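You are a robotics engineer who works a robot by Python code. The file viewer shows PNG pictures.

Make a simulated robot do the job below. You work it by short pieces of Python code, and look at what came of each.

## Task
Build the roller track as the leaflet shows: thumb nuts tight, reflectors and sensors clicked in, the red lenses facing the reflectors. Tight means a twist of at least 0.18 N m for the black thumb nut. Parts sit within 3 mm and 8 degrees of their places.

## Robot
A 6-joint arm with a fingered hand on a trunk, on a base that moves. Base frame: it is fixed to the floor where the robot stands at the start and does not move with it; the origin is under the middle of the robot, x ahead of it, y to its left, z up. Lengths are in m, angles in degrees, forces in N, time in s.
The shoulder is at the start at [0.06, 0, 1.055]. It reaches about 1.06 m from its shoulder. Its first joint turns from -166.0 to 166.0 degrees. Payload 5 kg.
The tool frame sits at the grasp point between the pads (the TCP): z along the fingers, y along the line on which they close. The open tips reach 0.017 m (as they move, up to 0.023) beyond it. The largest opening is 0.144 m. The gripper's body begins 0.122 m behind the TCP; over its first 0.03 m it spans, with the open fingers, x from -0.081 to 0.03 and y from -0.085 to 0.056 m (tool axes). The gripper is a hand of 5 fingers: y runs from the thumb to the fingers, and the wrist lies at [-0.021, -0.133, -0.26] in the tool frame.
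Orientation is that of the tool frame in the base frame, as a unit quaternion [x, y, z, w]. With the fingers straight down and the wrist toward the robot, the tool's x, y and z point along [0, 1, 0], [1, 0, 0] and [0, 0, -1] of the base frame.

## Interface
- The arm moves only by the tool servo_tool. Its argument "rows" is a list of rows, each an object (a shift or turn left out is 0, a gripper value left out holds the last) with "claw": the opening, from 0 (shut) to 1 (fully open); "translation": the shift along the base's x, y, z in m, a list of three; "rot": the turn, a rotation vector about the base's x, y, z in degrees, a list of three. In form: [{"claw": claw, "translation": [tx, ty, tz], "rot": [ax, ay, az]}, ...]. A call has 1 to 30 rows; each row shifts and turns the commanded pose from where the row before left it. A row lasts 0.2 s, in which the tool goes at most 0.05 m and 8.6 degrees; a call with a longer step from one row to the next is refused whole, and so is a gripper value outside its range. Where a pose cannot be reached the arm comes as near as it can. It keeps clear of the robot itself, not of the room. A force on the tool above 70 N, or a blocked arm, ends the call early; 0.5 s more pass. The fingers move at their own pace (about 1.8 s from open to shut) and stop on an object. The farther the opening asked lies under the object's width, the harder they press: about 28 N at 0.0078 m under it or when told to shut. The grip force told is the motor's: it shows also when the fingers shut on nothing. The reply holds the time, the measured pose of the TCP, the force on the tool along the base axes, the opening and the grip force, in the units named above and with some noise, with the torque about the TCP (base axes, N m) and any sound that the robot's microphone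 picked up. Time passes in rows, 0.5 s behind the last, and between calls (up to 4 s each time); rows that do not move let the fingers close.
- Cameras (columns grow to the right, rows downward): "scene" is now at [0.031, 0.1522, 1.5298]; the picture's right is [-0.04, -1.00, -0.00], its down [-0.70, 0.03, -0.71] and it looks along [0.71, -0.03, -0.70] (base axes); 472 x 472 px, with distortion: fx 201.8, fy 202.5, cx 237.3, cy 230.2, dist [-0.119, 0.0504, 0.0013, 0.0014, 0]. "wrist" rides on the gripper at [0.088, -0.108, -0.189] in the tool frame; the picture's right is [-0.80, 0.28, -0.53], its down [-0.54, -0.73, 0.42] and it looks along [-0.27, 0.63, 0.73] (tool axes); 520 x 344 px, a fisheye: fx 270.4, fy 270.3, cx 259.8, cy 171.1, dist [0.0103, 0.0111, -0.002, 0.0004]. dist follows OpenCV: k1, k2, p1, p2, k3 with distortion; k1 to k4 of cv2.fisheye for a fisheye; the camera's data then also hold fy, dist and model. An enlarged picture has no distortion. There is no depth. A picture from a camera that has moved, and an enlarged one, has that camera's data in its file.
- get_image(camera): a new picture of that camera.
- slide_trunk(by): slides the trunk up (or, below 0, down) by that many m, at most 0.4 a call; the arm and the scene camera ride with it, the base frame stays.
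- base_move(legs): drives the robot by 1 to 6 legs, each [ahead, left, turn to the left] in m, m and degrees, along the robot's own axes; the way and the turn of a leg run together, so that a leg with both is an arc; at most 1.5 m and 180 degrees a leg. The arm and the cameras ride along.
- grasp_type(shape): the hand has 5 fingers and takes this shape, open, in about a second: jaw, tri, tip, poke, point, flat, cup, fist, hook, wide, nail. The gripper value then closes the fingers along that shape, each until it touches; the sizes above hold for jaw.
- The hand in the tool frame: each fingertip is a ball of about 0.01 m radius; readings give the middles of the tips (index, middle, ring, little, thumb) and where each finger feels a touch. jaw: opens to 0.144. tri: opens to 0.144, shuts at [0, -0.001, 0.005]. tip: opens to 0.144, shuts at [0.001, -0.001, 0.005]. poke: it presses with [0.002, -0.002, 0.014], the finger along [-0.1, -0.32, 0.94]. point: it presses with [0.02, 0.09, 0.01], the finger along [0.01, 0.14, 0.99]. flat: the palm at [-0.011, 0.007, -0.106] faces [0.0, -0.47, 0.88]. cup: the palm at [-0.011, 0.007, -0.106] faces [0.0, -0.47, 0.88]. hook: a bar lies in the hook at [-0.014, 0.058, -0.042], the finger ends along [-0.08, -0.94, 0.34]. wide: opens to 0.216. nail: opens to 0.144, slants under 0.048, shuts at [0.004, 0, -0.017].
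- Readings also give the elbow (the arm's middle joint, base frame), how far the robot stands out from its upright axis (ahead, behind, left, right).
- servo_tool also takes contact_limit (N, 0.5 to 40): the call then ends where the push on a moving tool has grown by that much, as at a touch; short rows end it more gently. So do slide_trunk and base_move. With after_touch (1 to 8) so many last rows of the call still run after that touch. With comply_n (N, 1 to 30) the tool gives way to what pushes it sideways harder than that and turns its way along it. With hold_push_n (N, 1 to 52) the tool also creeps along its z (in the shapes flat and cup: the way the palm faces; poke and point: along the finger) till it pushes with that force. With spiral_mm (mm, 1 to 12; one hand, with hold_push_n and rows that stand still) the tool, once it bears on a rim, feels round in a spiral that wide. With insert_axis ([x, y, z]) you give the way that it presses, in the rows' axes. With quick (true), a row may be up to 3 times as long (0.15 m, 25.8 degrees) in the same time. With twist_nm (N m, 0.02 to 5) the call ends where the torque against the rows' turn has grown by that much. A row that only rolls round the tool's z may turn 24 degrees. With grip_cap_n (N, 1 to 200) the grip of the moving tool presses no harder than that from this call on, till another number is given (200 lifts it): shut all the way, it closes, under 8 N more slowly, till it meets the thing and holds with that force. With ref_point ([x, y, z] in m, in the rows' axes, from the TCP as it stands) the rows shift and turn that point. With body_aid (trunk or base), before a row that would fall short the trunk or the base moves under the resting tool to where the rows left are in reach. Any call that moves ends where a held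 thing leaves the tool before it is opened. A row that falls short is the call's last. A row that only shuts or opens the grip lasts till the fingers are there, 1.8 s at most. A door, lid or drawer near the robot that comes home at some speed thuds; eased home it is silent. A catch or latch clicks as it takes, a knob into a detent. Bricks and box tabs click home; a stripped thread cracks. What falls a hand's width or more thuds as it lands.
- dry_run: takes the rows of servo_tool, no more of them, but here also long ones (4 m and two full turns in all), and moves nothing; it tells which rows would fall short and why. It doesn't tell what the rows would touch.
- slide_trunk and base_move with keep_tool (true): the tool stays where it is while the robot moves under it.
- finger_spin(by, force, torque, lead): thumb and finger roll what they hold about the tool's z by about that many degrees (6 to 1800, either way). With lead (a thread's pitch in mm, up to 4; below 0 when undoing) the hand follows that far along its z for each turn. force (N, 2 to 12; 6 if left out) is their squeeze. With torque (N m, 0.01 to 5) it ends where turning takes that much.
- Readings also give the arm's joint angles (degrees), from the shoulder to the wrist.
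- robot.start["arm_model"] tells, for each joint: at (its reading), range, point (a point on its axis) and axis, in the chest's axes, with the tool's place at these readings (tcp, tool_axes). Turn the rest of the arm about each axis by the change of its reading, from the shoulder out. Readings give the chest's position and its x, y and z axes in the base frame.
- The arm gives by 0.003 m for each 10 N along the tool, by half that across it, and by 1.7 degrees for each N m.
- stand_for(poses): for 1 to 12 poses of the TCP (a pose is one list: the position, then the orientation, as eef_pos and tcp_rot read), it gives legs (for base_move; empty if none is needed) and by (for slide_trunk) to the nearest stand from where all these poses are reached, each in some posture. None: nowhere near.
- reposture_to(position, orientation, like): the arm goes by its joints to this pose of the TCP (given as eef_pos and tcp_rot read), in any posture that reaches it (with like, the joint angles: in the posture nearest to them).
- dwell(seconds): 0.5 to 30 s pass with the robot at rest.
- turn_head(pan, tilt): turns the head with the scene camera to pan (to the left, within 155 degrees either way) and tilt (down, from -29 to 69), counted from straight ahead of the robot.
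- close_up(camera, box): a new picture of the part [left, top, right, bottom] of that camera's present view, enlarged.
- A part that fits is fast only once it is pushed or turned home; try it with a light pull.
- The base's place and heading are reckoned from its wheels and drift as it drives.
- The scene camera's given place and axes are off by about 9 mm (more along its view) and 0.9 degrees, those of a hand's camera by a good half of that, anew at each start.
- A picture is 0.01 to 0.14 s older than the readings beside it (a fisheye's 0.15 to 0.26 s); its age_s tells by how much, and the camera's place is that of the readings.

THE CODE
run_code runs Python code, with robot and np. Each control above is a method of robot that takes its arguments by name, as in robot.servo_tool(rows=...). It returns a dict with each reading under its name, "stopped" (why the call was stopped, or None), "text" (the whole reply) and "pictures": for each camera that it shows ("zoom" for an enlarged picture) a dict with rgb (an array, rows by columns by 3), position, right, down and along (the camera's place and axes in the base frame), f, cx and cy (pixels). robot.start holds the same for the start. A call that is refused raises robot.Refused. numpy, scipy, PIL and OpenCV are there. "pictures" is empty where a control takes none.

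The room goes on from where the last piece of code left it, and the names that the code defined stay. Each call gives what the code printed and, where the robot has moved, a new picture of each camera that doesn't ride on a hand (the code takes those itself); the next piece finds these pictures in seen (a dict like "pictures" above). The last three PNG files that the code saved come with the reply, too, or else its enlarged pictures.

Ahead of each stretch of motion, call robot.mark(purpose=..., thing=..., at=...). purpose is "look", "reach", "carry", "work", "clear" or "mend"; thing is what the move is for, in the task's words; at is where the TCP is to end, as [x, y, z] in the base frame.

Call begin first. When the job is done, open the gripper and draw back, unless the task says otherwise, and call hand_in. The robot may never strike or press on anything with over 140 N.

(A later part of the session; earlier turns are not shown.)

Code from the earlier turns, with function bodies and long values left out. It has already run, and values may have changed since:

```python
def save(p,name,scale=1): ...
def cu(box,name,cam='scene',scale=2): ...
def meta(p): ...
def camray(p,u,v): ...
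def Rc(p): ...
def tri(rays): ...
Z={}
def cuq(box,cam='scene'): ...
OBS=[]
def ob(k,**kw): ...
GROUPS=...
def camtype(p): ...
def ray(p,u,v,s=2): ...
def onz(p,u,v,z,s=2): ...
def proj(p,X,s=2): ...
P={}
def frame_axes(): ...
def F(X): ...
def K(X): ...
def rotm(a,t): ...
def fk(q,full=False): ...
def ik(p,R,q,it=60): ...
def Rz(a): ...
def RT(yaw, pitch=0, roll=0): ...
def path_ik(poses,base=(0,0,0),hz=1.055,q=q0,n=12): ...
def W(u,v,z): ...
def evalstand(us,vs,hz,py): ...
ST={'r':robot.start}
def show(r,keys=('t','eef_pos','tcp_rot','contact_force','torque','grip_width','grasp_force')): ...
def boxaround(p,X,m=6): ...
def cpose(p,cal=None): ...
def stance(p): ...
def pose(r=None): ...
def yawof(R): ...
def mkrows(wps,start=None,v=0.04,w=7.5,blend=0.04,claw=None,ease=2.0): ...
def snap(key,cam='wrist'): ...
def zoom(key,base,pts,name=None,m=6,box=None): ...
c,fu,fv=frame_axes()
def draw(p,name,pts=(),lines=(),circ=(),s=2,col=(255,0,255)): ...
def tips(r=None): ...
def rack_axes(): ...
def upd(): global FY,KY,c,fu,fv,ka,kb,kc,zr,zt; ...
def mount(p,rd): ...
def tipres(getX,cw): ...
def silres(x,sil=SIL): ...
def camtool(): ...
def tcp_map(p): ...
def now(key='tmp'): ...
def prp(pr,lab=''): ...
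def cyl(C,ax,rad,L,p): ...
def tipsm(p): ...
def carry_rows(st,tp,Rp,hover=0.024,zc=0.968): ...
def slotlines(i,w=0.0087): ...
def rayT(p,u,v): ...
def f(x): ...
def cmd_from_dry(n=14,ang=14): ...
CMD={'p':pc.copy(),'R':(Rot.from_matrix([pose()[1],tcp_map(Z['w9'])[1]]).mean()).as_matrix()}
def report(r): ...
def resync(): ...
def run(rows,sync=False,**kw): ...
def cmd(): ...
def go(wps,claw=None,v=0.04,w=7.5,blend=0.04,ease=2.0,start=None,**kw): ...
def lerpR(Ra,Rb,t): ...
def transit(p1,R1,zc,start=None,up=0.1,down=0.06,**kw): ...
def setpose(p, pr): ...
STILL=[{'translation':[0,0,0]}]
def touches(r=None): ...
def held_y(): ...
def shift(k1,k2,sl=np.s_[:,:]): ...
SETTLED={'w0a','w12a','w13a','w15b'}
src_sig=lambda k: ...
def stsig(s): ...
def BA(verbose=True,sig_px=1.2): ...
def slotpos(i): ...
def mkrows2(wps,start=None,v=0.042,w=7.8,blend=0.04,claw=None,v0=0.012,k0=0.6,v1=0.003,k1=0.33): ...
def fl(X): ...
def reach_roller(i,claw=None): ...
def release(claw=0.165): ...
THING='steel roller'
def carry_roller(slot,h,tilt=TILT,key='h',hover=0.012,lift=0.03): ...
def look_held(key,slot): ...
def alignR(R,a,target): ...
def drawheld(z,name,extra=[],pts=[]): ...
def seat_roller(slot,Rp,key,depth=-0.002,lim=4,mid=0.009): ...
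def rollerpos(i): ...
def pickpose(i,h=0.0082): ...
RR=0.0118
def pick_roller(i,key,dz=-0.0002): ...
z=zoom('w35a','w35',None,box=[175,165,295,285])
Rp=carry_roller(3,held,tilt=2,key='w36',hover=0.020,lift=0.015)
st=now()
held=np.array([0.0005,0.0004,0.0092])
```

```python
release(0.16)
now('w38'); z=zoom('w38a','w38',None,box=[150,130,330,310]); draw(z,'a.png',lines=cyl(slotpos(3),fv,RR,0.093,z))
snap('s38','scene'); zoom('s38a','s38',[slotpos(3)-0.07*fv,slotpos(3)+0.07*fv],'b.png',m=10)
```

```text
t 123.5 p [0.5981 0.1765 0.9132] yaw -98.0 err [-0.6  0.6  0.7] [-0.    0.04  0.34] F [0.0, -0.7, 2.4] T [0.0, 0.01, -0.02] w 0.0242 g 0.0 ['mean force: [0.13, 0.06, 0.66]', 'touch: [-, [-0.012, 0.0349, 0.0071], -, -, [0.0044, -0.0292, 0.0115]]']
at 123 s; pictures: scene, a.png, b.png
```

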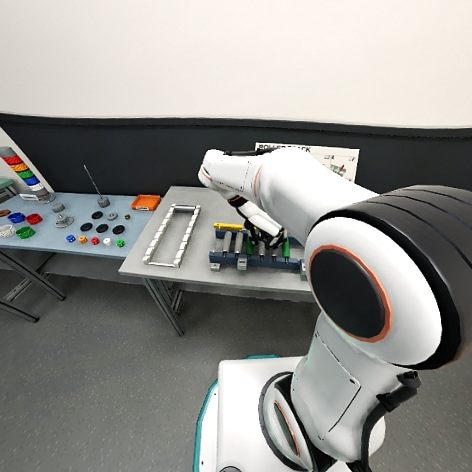

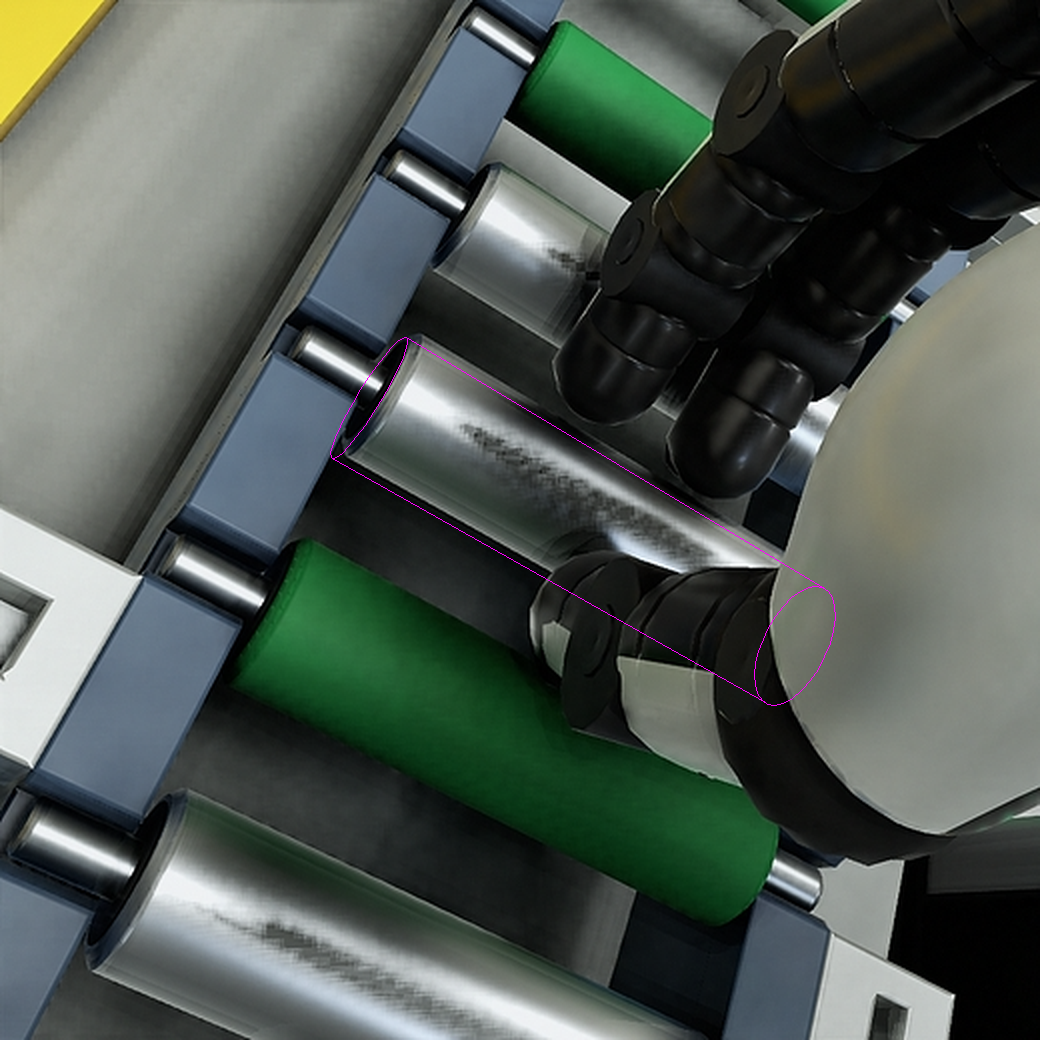

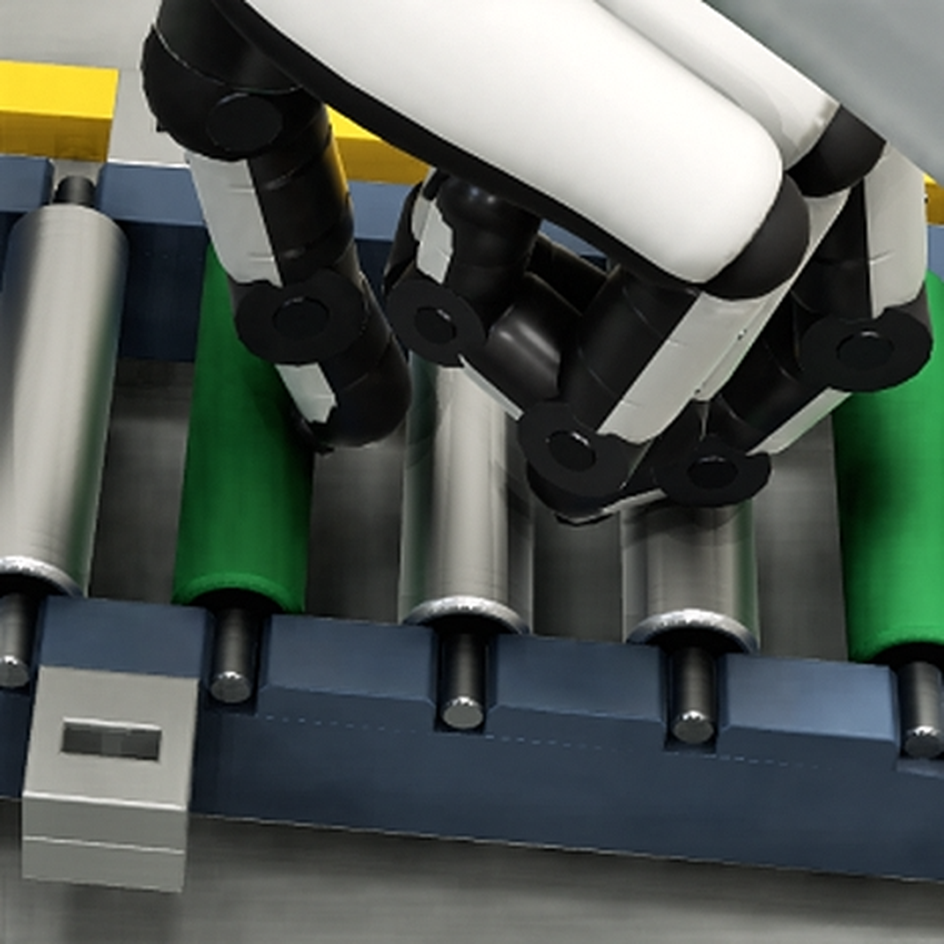

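```python
def pickpose(i,h=None):
    R=RT(KY,-8); return rollerpos(i)-R@np.array([0,0.0005,0.0076]),R
BK=np.array([0.001,-0.0002,0.0])
reach_roller(7,claw=0.21); st,h=pick_roller(7,'w39',dz=0.0)
held=np.array([h[0]-0.0004,held_y(),h[2]+0.0004]); hax=np.array([1.,0,0])
assert ST['r']['grasp_force']>8 and 0.018<ST['r']['grip_width']<0.026 and h[2]<0.0088
z=zoom('w39a','w39',None,box=[175,165,295,285]); drawheld(z,'c.png')
Rp=carry_roller(6,held,tilt=1,key='w40',hover=0.020); look_held('w40',6)
st=now(); print(held,np.round(F(st[0]+st[1]@held)-F(slotpos(6)),1))
```

```text
t 128.1 p [0.8559 0.4813 0.8812] yaw -8.1 err [-2.1  0.1 -0.2] [ 0.09  0.19 -0.05] F [0.6, -0.8, -0.6] T [0.01, -0.01, 0.0] w 0.0299 g 0.1 []
  cam-cmd [-1.5  1.4  0.4] rel [-2.7  1.3 10.4] 21
t 129.2 p [0.86   0.4799 0.8715] yaw -8.1 err [-0.7  0.1  0.5] [ 0.09  0.19 -0.05] F [-1.1, 1.0, -0.7] T [-0.02, -0.02, 0.02] w 0.0299 g 0.0 []
  tips [array([25.9, 11.6,  6.5]), array([ 26.3, -13.5,   5.7]), array([-24.5,  -1.3,   0.4])] tcp err [ 2.  -1.5  1. ]
t 130.5 p [0.8599 0.4801 0.8712] yaw -8.1 err [-0.8  0.3  0.2] [ 0.09  0.19 -0.05] F [0.2, -0.4, 0.2] T [0.02, 0.0, 0.02] w 0.0202 g 10.0 ['mean force: [-0.01, -0.02, 0.37]', 'touch: [[0.0123, 0.0115, 0.0067], [-0.012, 0.0114, 0.0056], -, -, [-0.0004, -0.0134, 0.0058]]']
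  in tool [ 0.0013 -0.0014  0.0079] [ 1.     -0.0022  0.0015] y by touch -0.0009750000000000002
t 136.2 p [0.582  0.0554 0.9243] yaw -97.6 err [-0.2  0.2  0.3] [-0.1  -0.27  0.47] F [-0.7, -0.1, -0.9] T [-0.03, 0.01, 0.0] w 0.0201 g 10.3 ['touch: [[0.0125, 0.011, 0.0075], [-0.012, 0.0109, 0.0067], -, -, [0.0006, -0.0126, 0.0062]]']
  cam-cmd [-1.  -0.4  0.1] held y -0.0008250000000000002 22
[ 0.0009 -0.001   0.0083] [-0.6 -1.1 20.1]
at 136 s; pictures: scene, c.png, a.png, b.png
```

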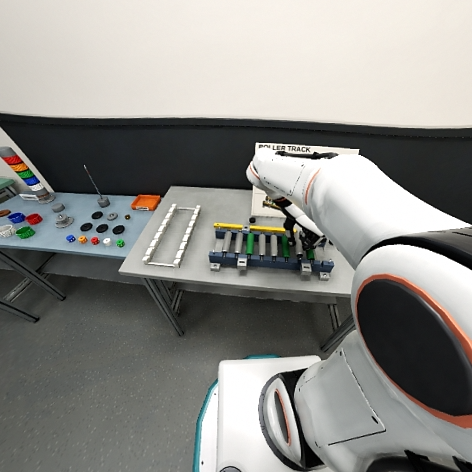

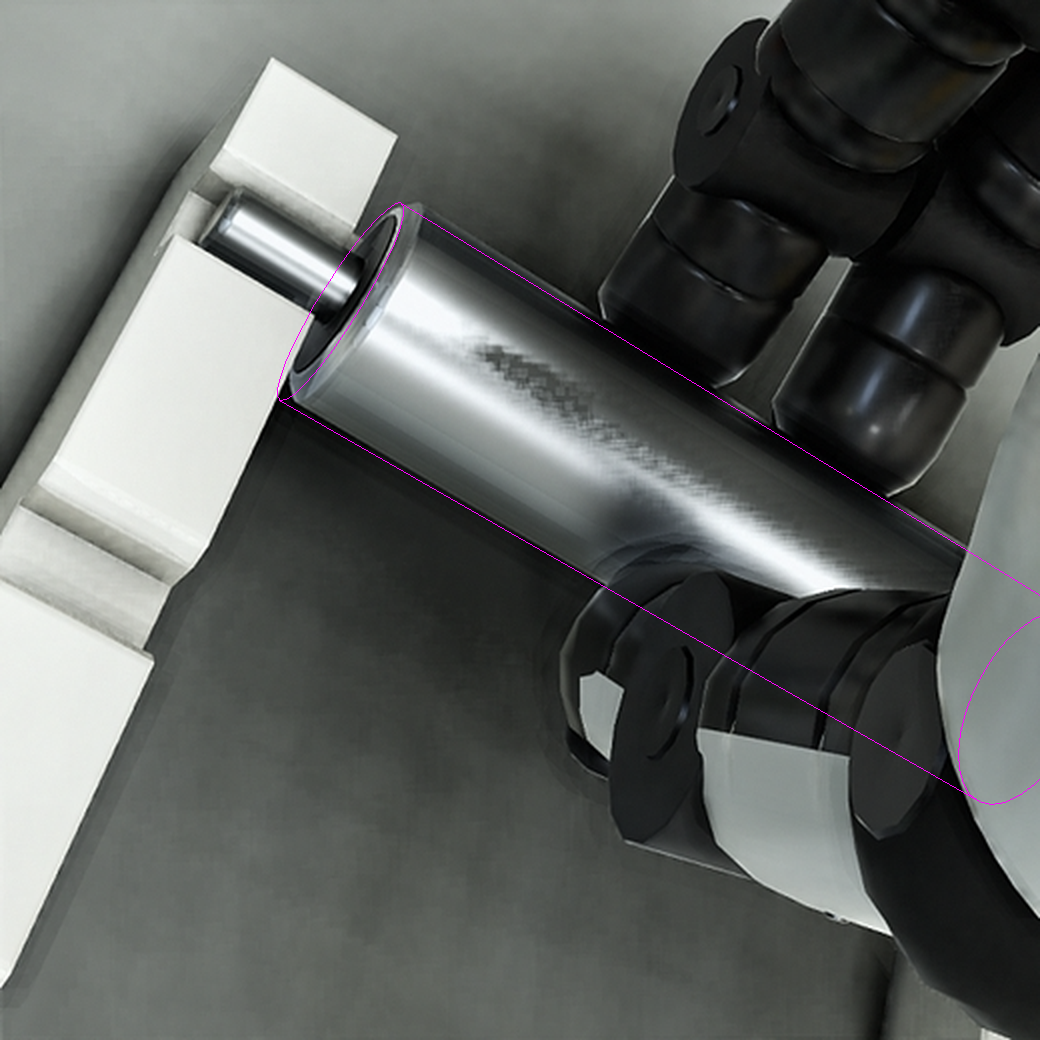

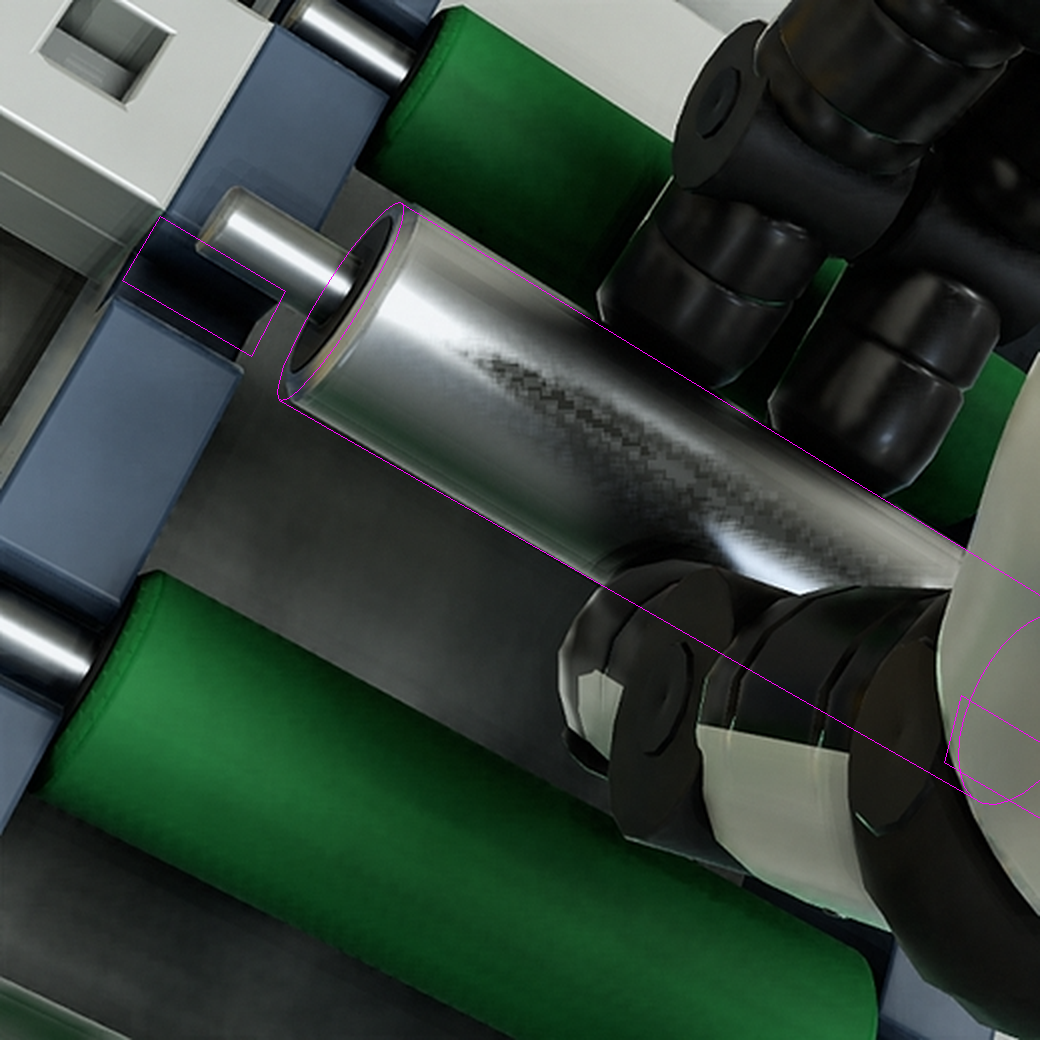

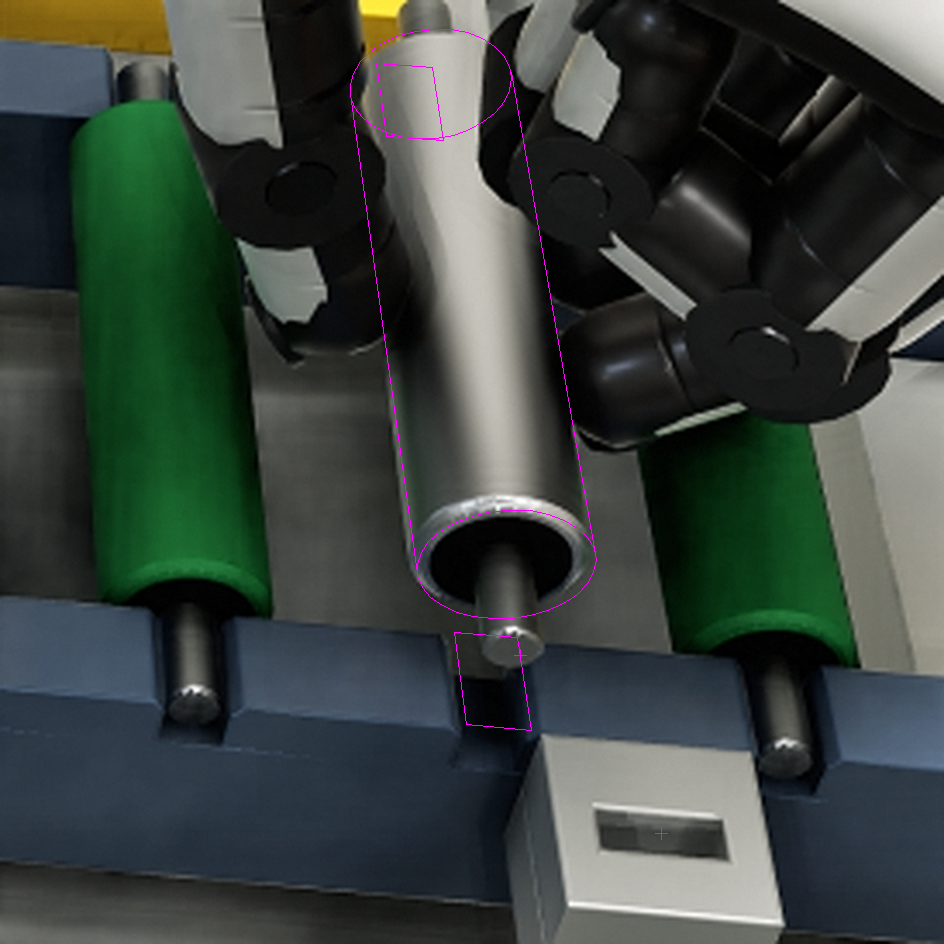

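```python
held=np.array([0.0006,-0.0013,0.0080]); hax=np.array([1,0.004,0.0])
e=seat_roller(6,Rp,'w41',depth=0.002,lim=2.5,mid=0.016)
```

```text
roller [-0.9 -1.4 20.4] yaw 0.38
t 137.9 p [0.583  0.0563 0.9134] yaw -98.1 err [0.6 1.5 1.4] [-0.08  0.04  0.04] F [0.3, -1.0, 0.0] T [0.0, 0.03, 0.02] w 0.0201 g 9.9 ['touch: [[0.0114, 0.0113, 0.0057], [-0.0122, 0.0133, 0.0069], -, -, [0.0, -0.0134, 0.0068]]', "stopped in row 6: the force on the tool changed by as much as was asked; the commanded pose now lies on the row's line, as far along as the tool got"]
  roller [-0.6  0.5  9.3]
at 138 s; pictures: scene, a.png, b.png
```

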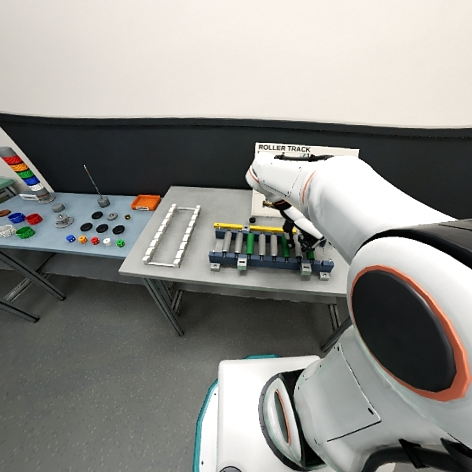

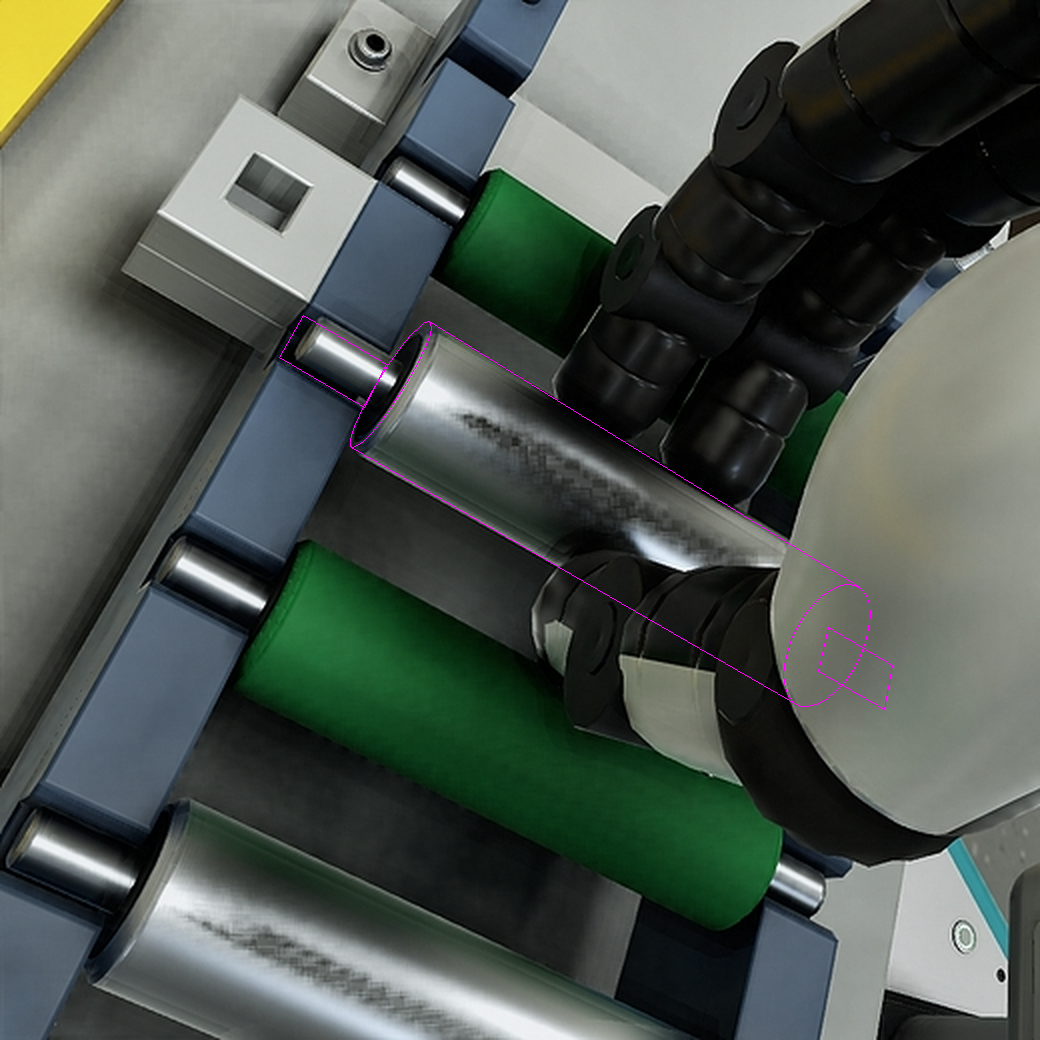

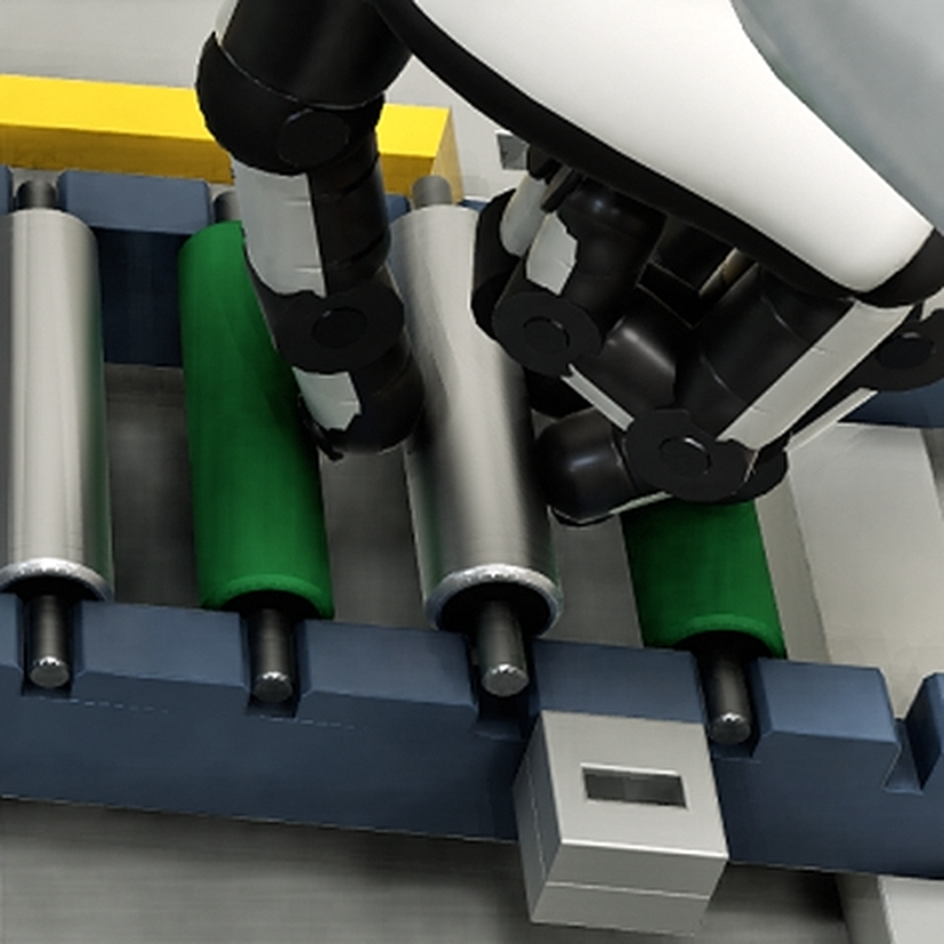

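```python
release(0.168)
now('w42'); z=zoom('w42a','w42',None,box=[150,130,330,310]); draw(z,'a.png',lines=cyl(slotpos(6),fv,RR,0.093,z))
z=zoom('w42b','w42',None,box=[150,0,330,150]); draw(z,'b.png',pts=list(P.keys()))
snap('s42','scene'); zoom('s42a','s42',[slotpos(0)-0.07*fv,slotpos(7)+0.07*fv,slotpos(7)-0.07*fv],'c.png',m=8)
```

```text
t 139.0 p [0.5833 0.0564 0.9139] yaw -98.0 err [0.9 1.6 1.9] [-0.2   0.05  0.16] F [-0.4, 0.1, 1.3] T [0.01, -0.03, -0.01] w 0.0234 g 0.0 ['mean force: [-0.04, 0.02, 0.45]', 'touch: [-, [-0.0121, 0.0348, 0.0077], -, -, [0.0055, -0.0298, 0.0123]]']
at 140 s; pictures: scene, a.png, b.png, c.png
```

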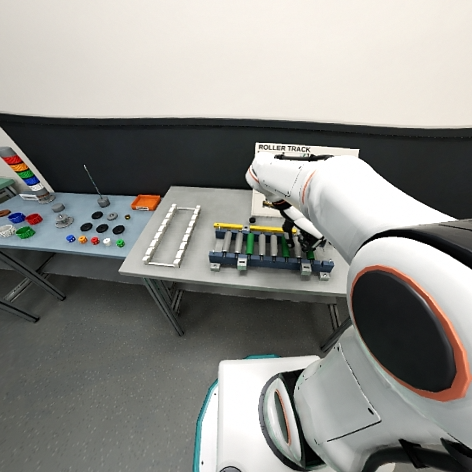

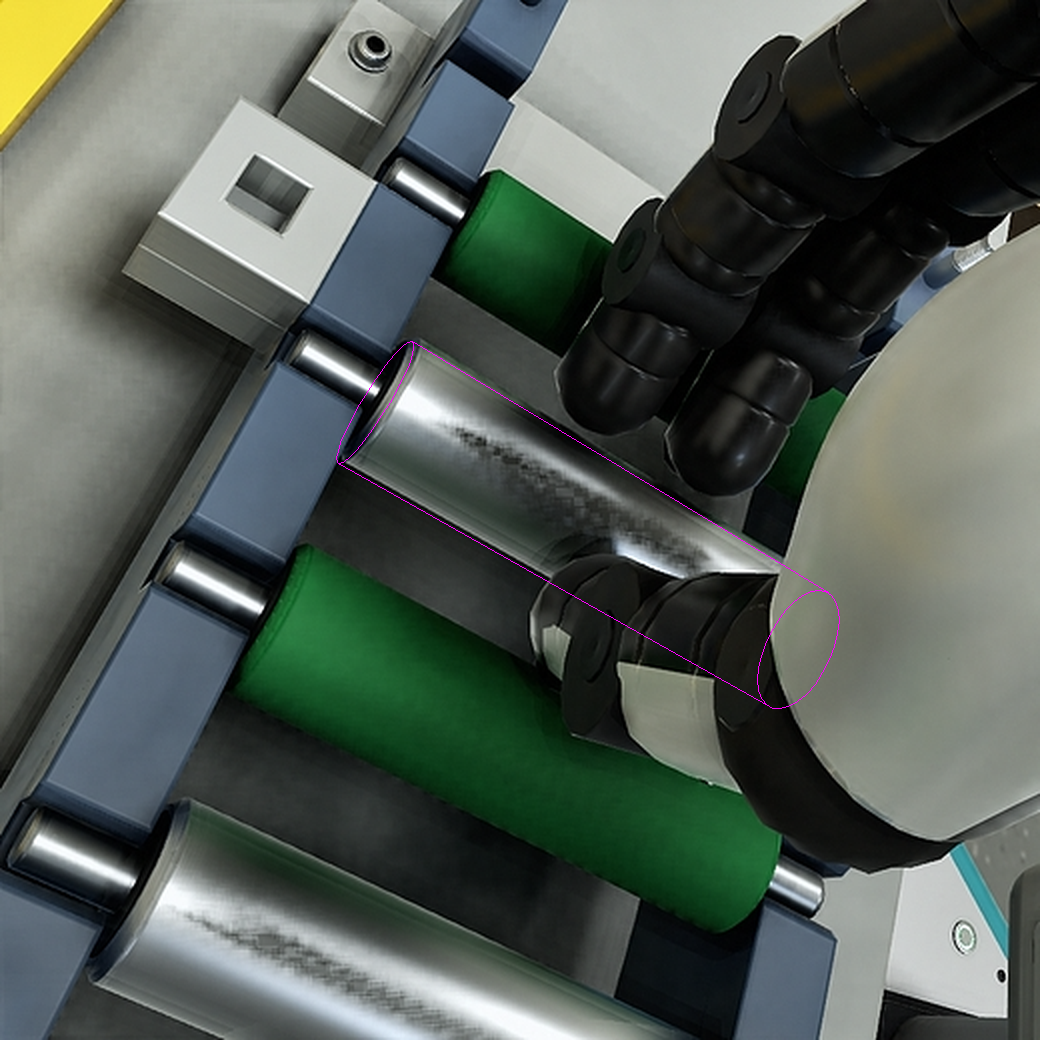

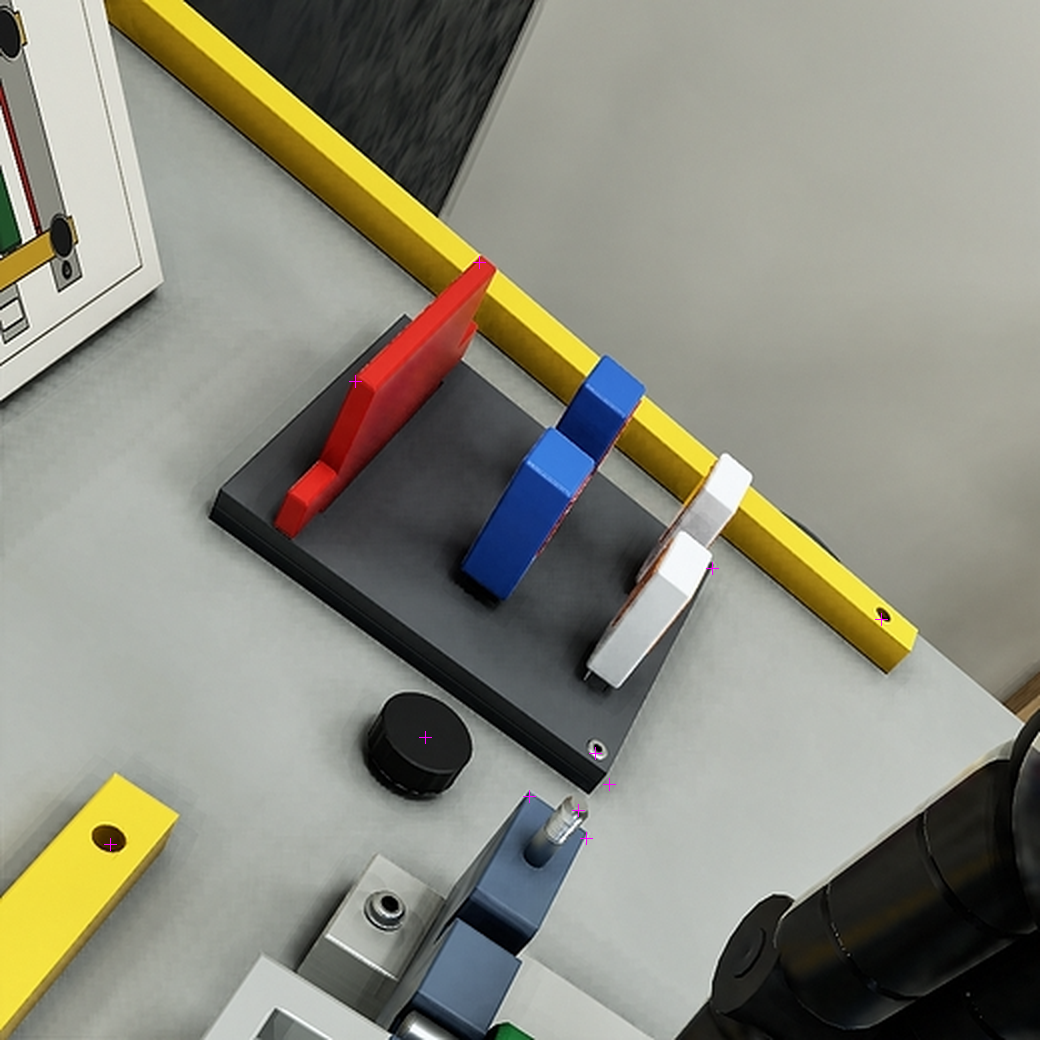

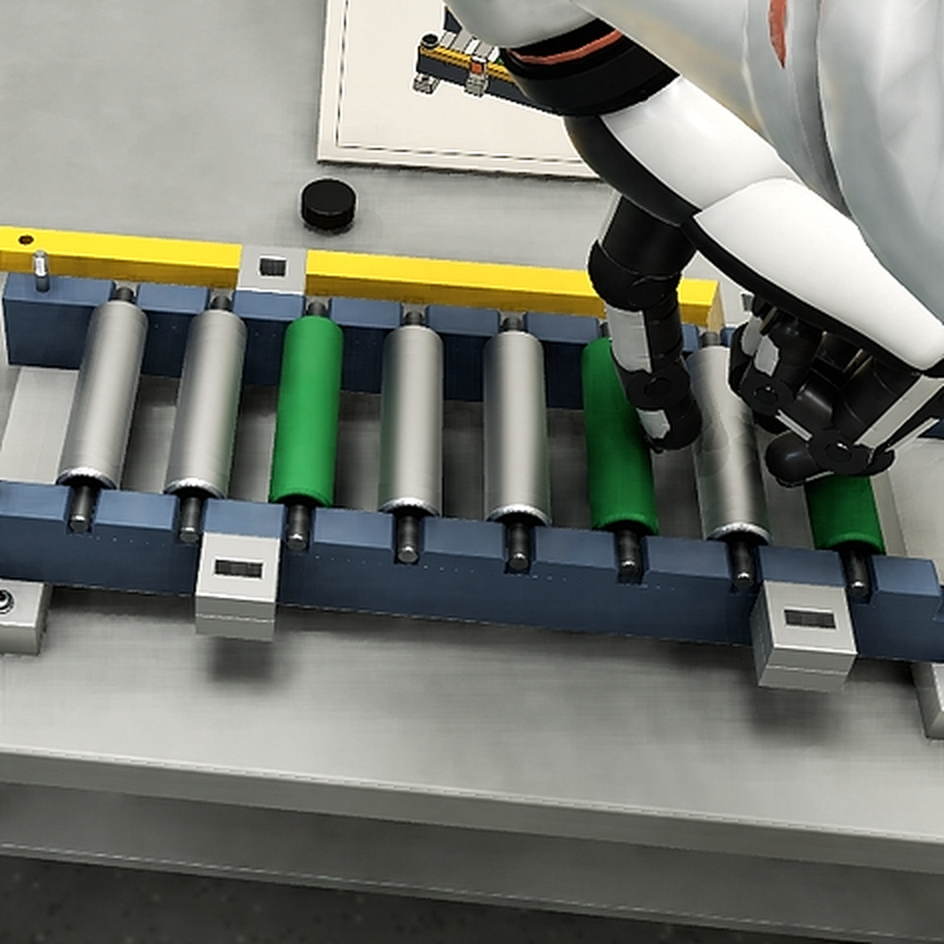

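```python
SETTLED|={'w42b'}
ob('w42b',r1holeR=(109,838),studBR=(575,802),cBRo=(531,792),trayscrew=(598,747),r2holeN=(883,614),nutA=(423,727),redTL=(359,377),redTR=(484,256))
ob('w42a',sockBR=(269,194))
def mid(*p): return tuple(np.mean(p,0))
ob('w1b',senL=mid((570,324),(662,396),(630,457),(536,390)),senR=mid((785,495),(874,568),(845,628),(757,558)),refL=mid((445,532),(555,615),(522,668),(413,585)),refR=mid((678,709),(783,788),(757,840),(651,762)))
ob('s0T3',senL=mid((275,279),(398,287),(411,346),(283,338)),senR=mid((571,301),(695,309),(709,369),(579,361)),refL=mid((301,465),(441,476),(453,525),(305,513)),refR=mid((607,490),(748,501),(761,550),(613,540)),redTL=(189,125),redTR=(686,160))
ob('w42b',senL=mid((552,428),(594,460),(569,497),(526,463)),senR=mid((606,355),(645,388),(624,418),(584,385)),refL=mid((684,531),(712,553),(686,597),(657,574)),refR=mid((724,453),(752,476),(732,510),(703,488)))
GROUPS['sen']=['senL','senR']; GROUPS['ref']=['refL','refR']
OBS[:]=[o for o in OBS if not(o[0]=='nutA' and o[1]=='w0a') and not o[0] in('trayFL','trayFR')]
BA(['studBL','studFR']); upd()
for n in ['studBL','studFR','redTL','redTR','senL','senR','refL','refR','trayscrew','nutA','nutB','nutC','nutD','r1holeL','r1holeR','r2holeN','r2holeF']: print(n,P[n],np.round(F(P[n]),1))
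zz=P['senL'][2]
for pts in [[(570,324),(662,396),(630,457),(536,390)]]: print([np.round(F(onz(Z['w1b'],u,v,zz)),1) for u,v in pts])
zz=P['refL'][2]
for pts in [[(445,532),(555,615),(522,668),(413,585)]]: print([np.round(F(onz(Z['w1b'],u,v,zz)),1) for u,v in pts])
zz=P['redTL'][2]
print([np.round(F(onz(Z['w1b'],u,v,zz)),1) for u,v in [(612,143),(958,427)]],[np.round(F(onz(Z['w42b'],u,v,zz)),1) for u,v in [(374,390),(496,267)]])
def onv(p,u,v,vv):
    o,d=ray(p,u,v); return o+d*(vv-(o-c)@fv)/(d@fv)
vv=F(P['redTL'])[1]/1000-0.005
for k,pts in [('w1b',[(442,157),(466,133),(541,191),(502,212),(842,483),(905,529),(941,514),(877,463)]),('s0T3',[(46,296),(57,242),(157,256),(730,349),(747,303),(651,292)])]:
    print([np.round(F(onv(Z[k],u,v,vv)),1) for u,v in pts])
```

```text
rms px 0.8136005405031876 EP [array([-2.2093,  0.3137,  0.2869])]
s [ 0.6315 -0.0411 -0.0842] [14.4491 -1.6647 13.8417]
w [-0.2006 -0.0705  0.4416] [-1.5959  0.4502  0.3553]
sd w [0.068  0.0627 0.072 ] [0.4394 0.42   0.8429]
  big ('nutB', 's2L', 766, 97) [1.0419 3.566 ]
  big ('nutA', 'w42b', 423, 727) [1.4509 4.3412]
studBL [0.6774 0.3184 0.92  ] [0.5 0.6 0.8]
studFR [ 0.5146 -0.031   0.9199] [0.5 0.5 0.8]
adj s0R [0.019 0.002 0.035] [0.06 0.2  0.46] 
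adj s1 [-0.014 -0.002 -0.022] [-0.01  0.14 -0.02] 
adj s2 [ 0.007 -0.005 -0.01 ] [-0.03 -0.29 -0.34] 
adj s3 [-0.012  0.001 -0.001] [ 0.02 -0.14 -0.1 ] 
adj w0a [ 0.011 -0.023 -0.016] [-0.04 -0.09  0.16] *
adj w1 [-0.174  0.079 -0.002] [2.54 3.69 0.06] 
adj w7 [-0.118  0.019  0.092] [-0.77 -1.05 -0.81] 
adj w5 [ 0.008 -0.004 -0.038] [-0.32 -0.31  0.55] 
adj w3 [0.078 0.017 0.021] [1.12 0.02 0.23] 
adj w13 [ 0.014 -0.001 -0.003] [ 0.08  0.17 -0.17] *
adj w12 [-0.006  0.004 -0.003] [-0.12 -0.18 -0.  ] *
adj w2 [-0.197  0.062 -0.032] [-0.31  0.47 -0.23] 
adj w42a [ 0.012  0.005 -0.004] [-0.2   0.34 -0.18] 
adj w42b [ 0.041  0.002 -0.001] [-0.37  0.39 -0.24] *
adj w15 [-0.031 -0.005  0.02 ] [ 0.36 -0.42  0.34] *
adj w8 [ 0.09  -0.01  -0.049] [ 0.24  1.61 -1.22] 
frame [0.596  0.1436 0.92  ] -8.016710305463251 0.9001723891540626 rack [0.722  0.5    0.8661] -7.990956975006891
studBL [0.6774 0.3184 0.92  ] [-184.4   56.2   19.9]
studFR [ 0.5146 -0.031   0.9199] [184.3 -56.3  19.8]
redTL [ 0.7055 -0.1717  0.893 ] [296.9 152.4  -7.2]
redTR [ 0.6931 -0.2586  0.8931] [384.8 152.2  -7.1]
senL [ 0.6512 -0.183   0.8986] [315.8 100.2  -1.5]
senR [ 0.6442 -0.2328  0.8986] [366.  100.2  -1.6]
refL [ 0.6084 -0.1768  0.8983] [315.5  56.9  -1.8]
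refR [ 0.6016 -0.2266  0.8983] [365.8  57.2  -1.9]
trayscrew [ 0.6028 -0.1447  0.8516] [284.6  47.  -48.6]
nutA [ 0.6513 -0.1115  0.854 ] [244.9  90.3 -46.1]
nutB [0.7843 0.1875 0.854 ] [-69.7 180.3 -46.2]
nutC [ 0.8541 -0.2812  0.854 ] [384.6 314.8 -46.2]
nutD [ 0.9099 -0.3013  0.854 ] [396.7 372.9 -46.2]
r1holeL [0.7582 0.3315 0.8539] [-208.7  134.3  -46.3]
r1holeR [ 0.705  -0.0336  0.8539] [160.2 132.6 -46.3]
r2holeN [ 0.5074 -0.2952  0.8539] [446.9 -26.5 -46.3]
r2holeF [ 0.8718 -0.3536  0.8539] [453.9 342.4 -46.3]
[array([305.1, 107.3,  -1.5]), array([326.3, 107.4,  -1.5]), array([326.3,  93.9,  -1.5]), array([305.6,  92.9,  -1.5])]
[array([304.1,  62.2,  -1.8]), array([327.5,  62.4,  -1.8]), array([326.7,  51.6,  -1.8]), array([303.8,  51.6,  -1.8])]
[array([296.7, 146.7,  -7.2]), array([384.3, 146.1,  -7.2])] [array([296.2, 147.5,  -7.2]), array([385.2, 147.7,  -7.2])]
[array([279.3, 147.4, -48.2]), array([278.3, 147.4, -36.2]), array([296.8, 147.4, -35.7]), array([295.9, 147.4, -50.2]), array([386.5, 147.4, -50.3]), array([403. , 147.4, -49. ]), array([402.8, 147.4, -36.4]), array([385.4, 147.4, -36.4])]
[array([278.6, 147.4, -48.3]), array([277.9, 147.4, -34.2]), array([296.4, 147.4, -35.9]), array([403.4, 147.4, -48.5]), array([403.1, 147.4, -36.5]), array([385.6, 147.4, -35.5])]
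at 140 s; pictures: none, as the robot has not moved
```

```python
THING='red stop'
def W(u,v,z): return np.array([c[0],c[1],0])+u*fu+v*fv+np.array([0,0,z])
stopc=W(0.3408,0.1497,0.893)   # middle of the top edge
Rs=RT(FY,-4.5); pp=stopc+[0,0,-0.012]-Rs@np.array([0,0,0.0048])
robot.mark(purpose='reach',thing=THING,at=fl(pp))
p0,R0=cmd(); hov=pp+[0,0,0.030]; d=(hov-p0)*[1,1,0]
a=p0+0.1*d; a[2]=0.96; b=hov-0.12*d; b[2]=0.955
rows=mkrows2([(p0+[0,0,0.025],R0),(a,lerpR(R0,Rs,0.1)),(b,Rs),(hov+[0,0,0.018],Rs),(hov,Rs)],blend=[0.012,0.04,0.03,0.01]); rows[4]['claw']=0.125
print(robot.dry_run(rows=rows)['text'][:60])
r=run(rows+STILL+STILL); print(r['fingertips'],r['joint angles'])
st=now('w43'); print(np.round(F(st[0])-F(pp),1),yawof(st[1]))
def stoplines(C,ax,nz):
    # C: middle of the top edge, ax: along, nz: up
    n=np.cross(nz,ax); out=[]
    prof=[(-44,0),(44,0),(44,-29),(62.5,-29),(62.5,-41.4),(-62.5,-41.4),(-62.5,-29),(-44,-29),(-44,0)]
    for sg in (1,-1): out.append([C+ax*a/1000+nz*b/1000+sg*n*0.0025 for a,b in prof])
    return out
z=zoom('w43a','w43',None,box=[150,130,340,320]); draw(z,'a.png',lines=stoplines(stopc,fu,np.array([0,0,1.])),pts=['senL','refL','trayscrew','senR','refR'])
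save(Z['w43'],'b.png',2)
```

```text
every row is in reach
fingertips at the last pose, as now be
t 144.9 p [ 0.6967 -0.2136  0.9161] yaw -7.9 err [0.3 1.1 0.3] [-0.02 -0.05  0.14] F [-0.7, 0.7, -0.4] T [-0.03, -0.04, 0.01] w 0.0201 g 0.0 ['mean force: [0.05, 0.22, -0.13]']
[[0.0124, 0.0195, 0.0053], [-0.0119, 0.0188, 0.005], [-0.0354, -0.0105, -0.0784], [-0.0526, -0.0117, -0.0869], [0.0002, -0.0206, 0.004]] [43.1, 13.0, 0.0, 98.7, 26.0, 44.9, -70.5]
[ 0.   0.7 30.6] -7.851063458083413
at 145 s; pictures: scene, a.png, b.png
```

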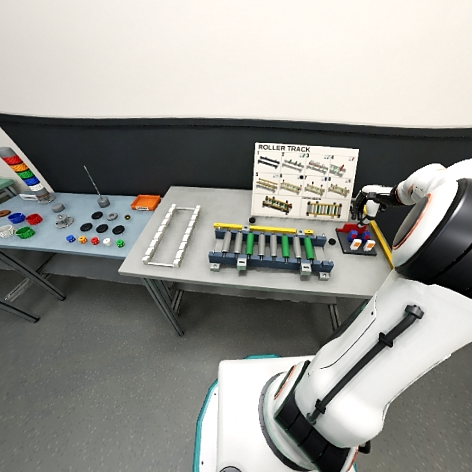

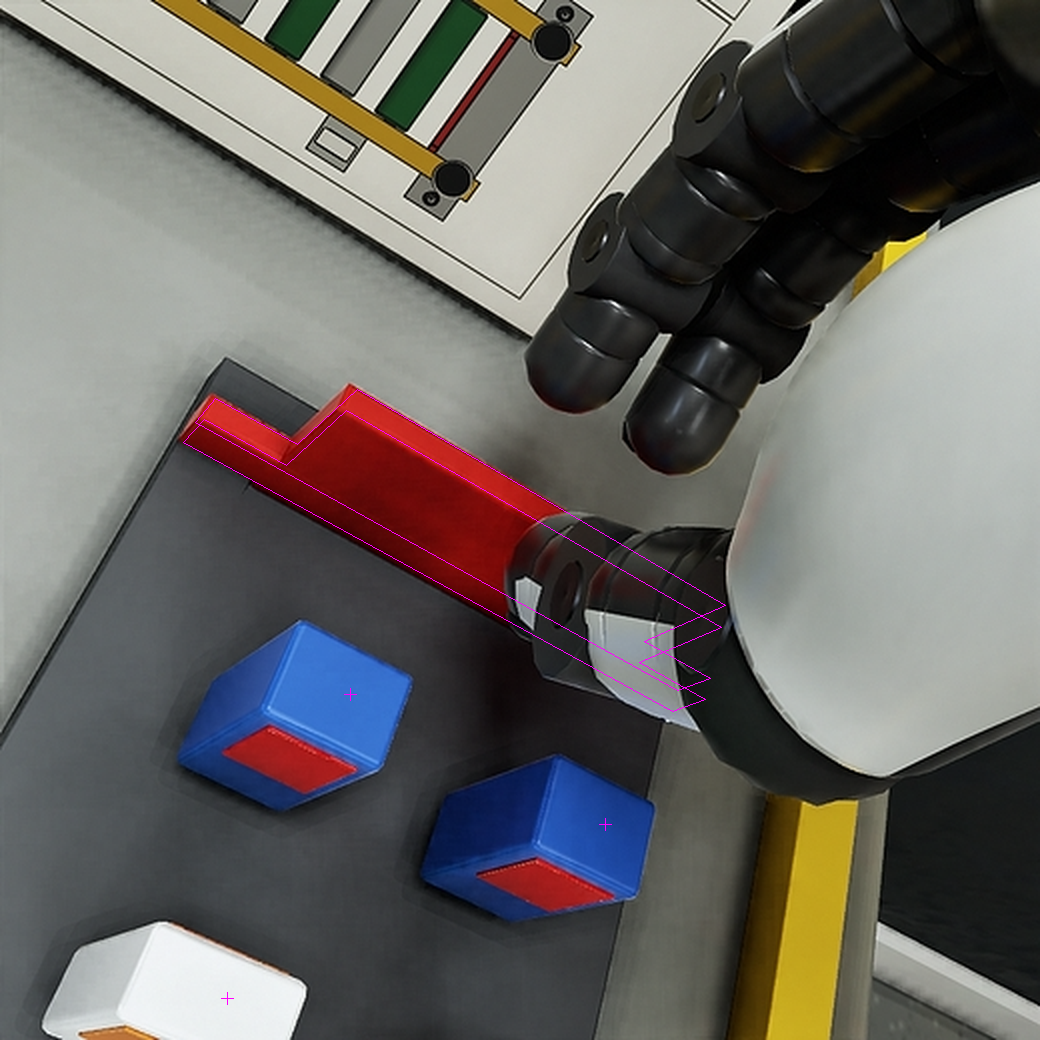

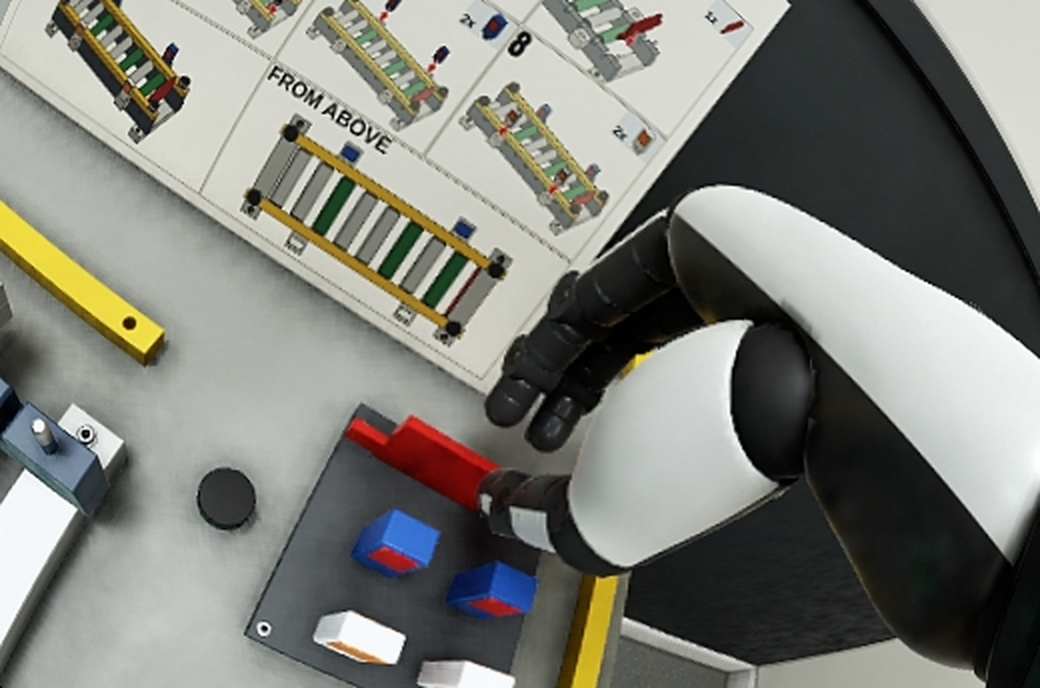

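```python
zoom('w43b','w43',None,'b.png',box=[0,140,150,290]); zoom('w43c','w43',None,'c.png',box=[110,240,280,344])
snap('s43','scene')
r=go([(pp+[0,0,0.015],st[1]),(pp,st[1])],start=st,v=0.012,ease=1,contact_limit=4)
r=run([{'claw':0.0}],grip_cap_n=14); print(r['fingertips'])
st=now('w44'); hs=st[1].T@(stopc-st[0]); hsR=st[1].T@np.c_[fu,fv,[0,0,1]]; print(hs,hsR)
z=zoom('w44a','w44',None,box=[150,130,340,320]); draw(z,'a.png',lines=stoplines(stopc,fu,np.array([0,0,1.])))
```

```text
t 146.4 p [ 0.6942 -0.2135  0.8849] yaw -7.9 err [-1.4  1.1 -0.2] [-0.02 -0.05  0.14] F [0.3, -0.2, 0.8] T [-0.02, 0.0, 0.0] w 0.0201 g 0.0 []
t 147.8 p [ 0.6944 -0.2137  0.884 ] yaw -7.9 err [-1.2  0.9 -1.1] [-0.02 -0.05  0.14] F [-0.5, 0.3, -0.1] T [-0.07, 0.04, 0.03] w 0.0028 g 13.9 ['mean force: [0.05, -0.08, 0.31]', 'touch: [[0.0123, 0.0008, 0.0051], [-0.0124, 0.0014, 0.0061], -, -, [0.0003, -0.0055, 0.0024]]']
[[0.0123, 0.0096, 0.0054], [-0.012, 0.009, 0.0069], [-0.0359, -0.0101, -0.0812], [-0.0512, -0.0117, -0.09], [0.0002, -0.0141, 0.0046]]
[-0.0021  0.0025 -0.009 ] [[-1.     -0.0026  0.0015]
 [-0.0025  0.9968  0.0796]
 [-0.0017  0.0796 -0.9968]]
at 148 s; pictures: scene, b.png, c.png, a.png
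```

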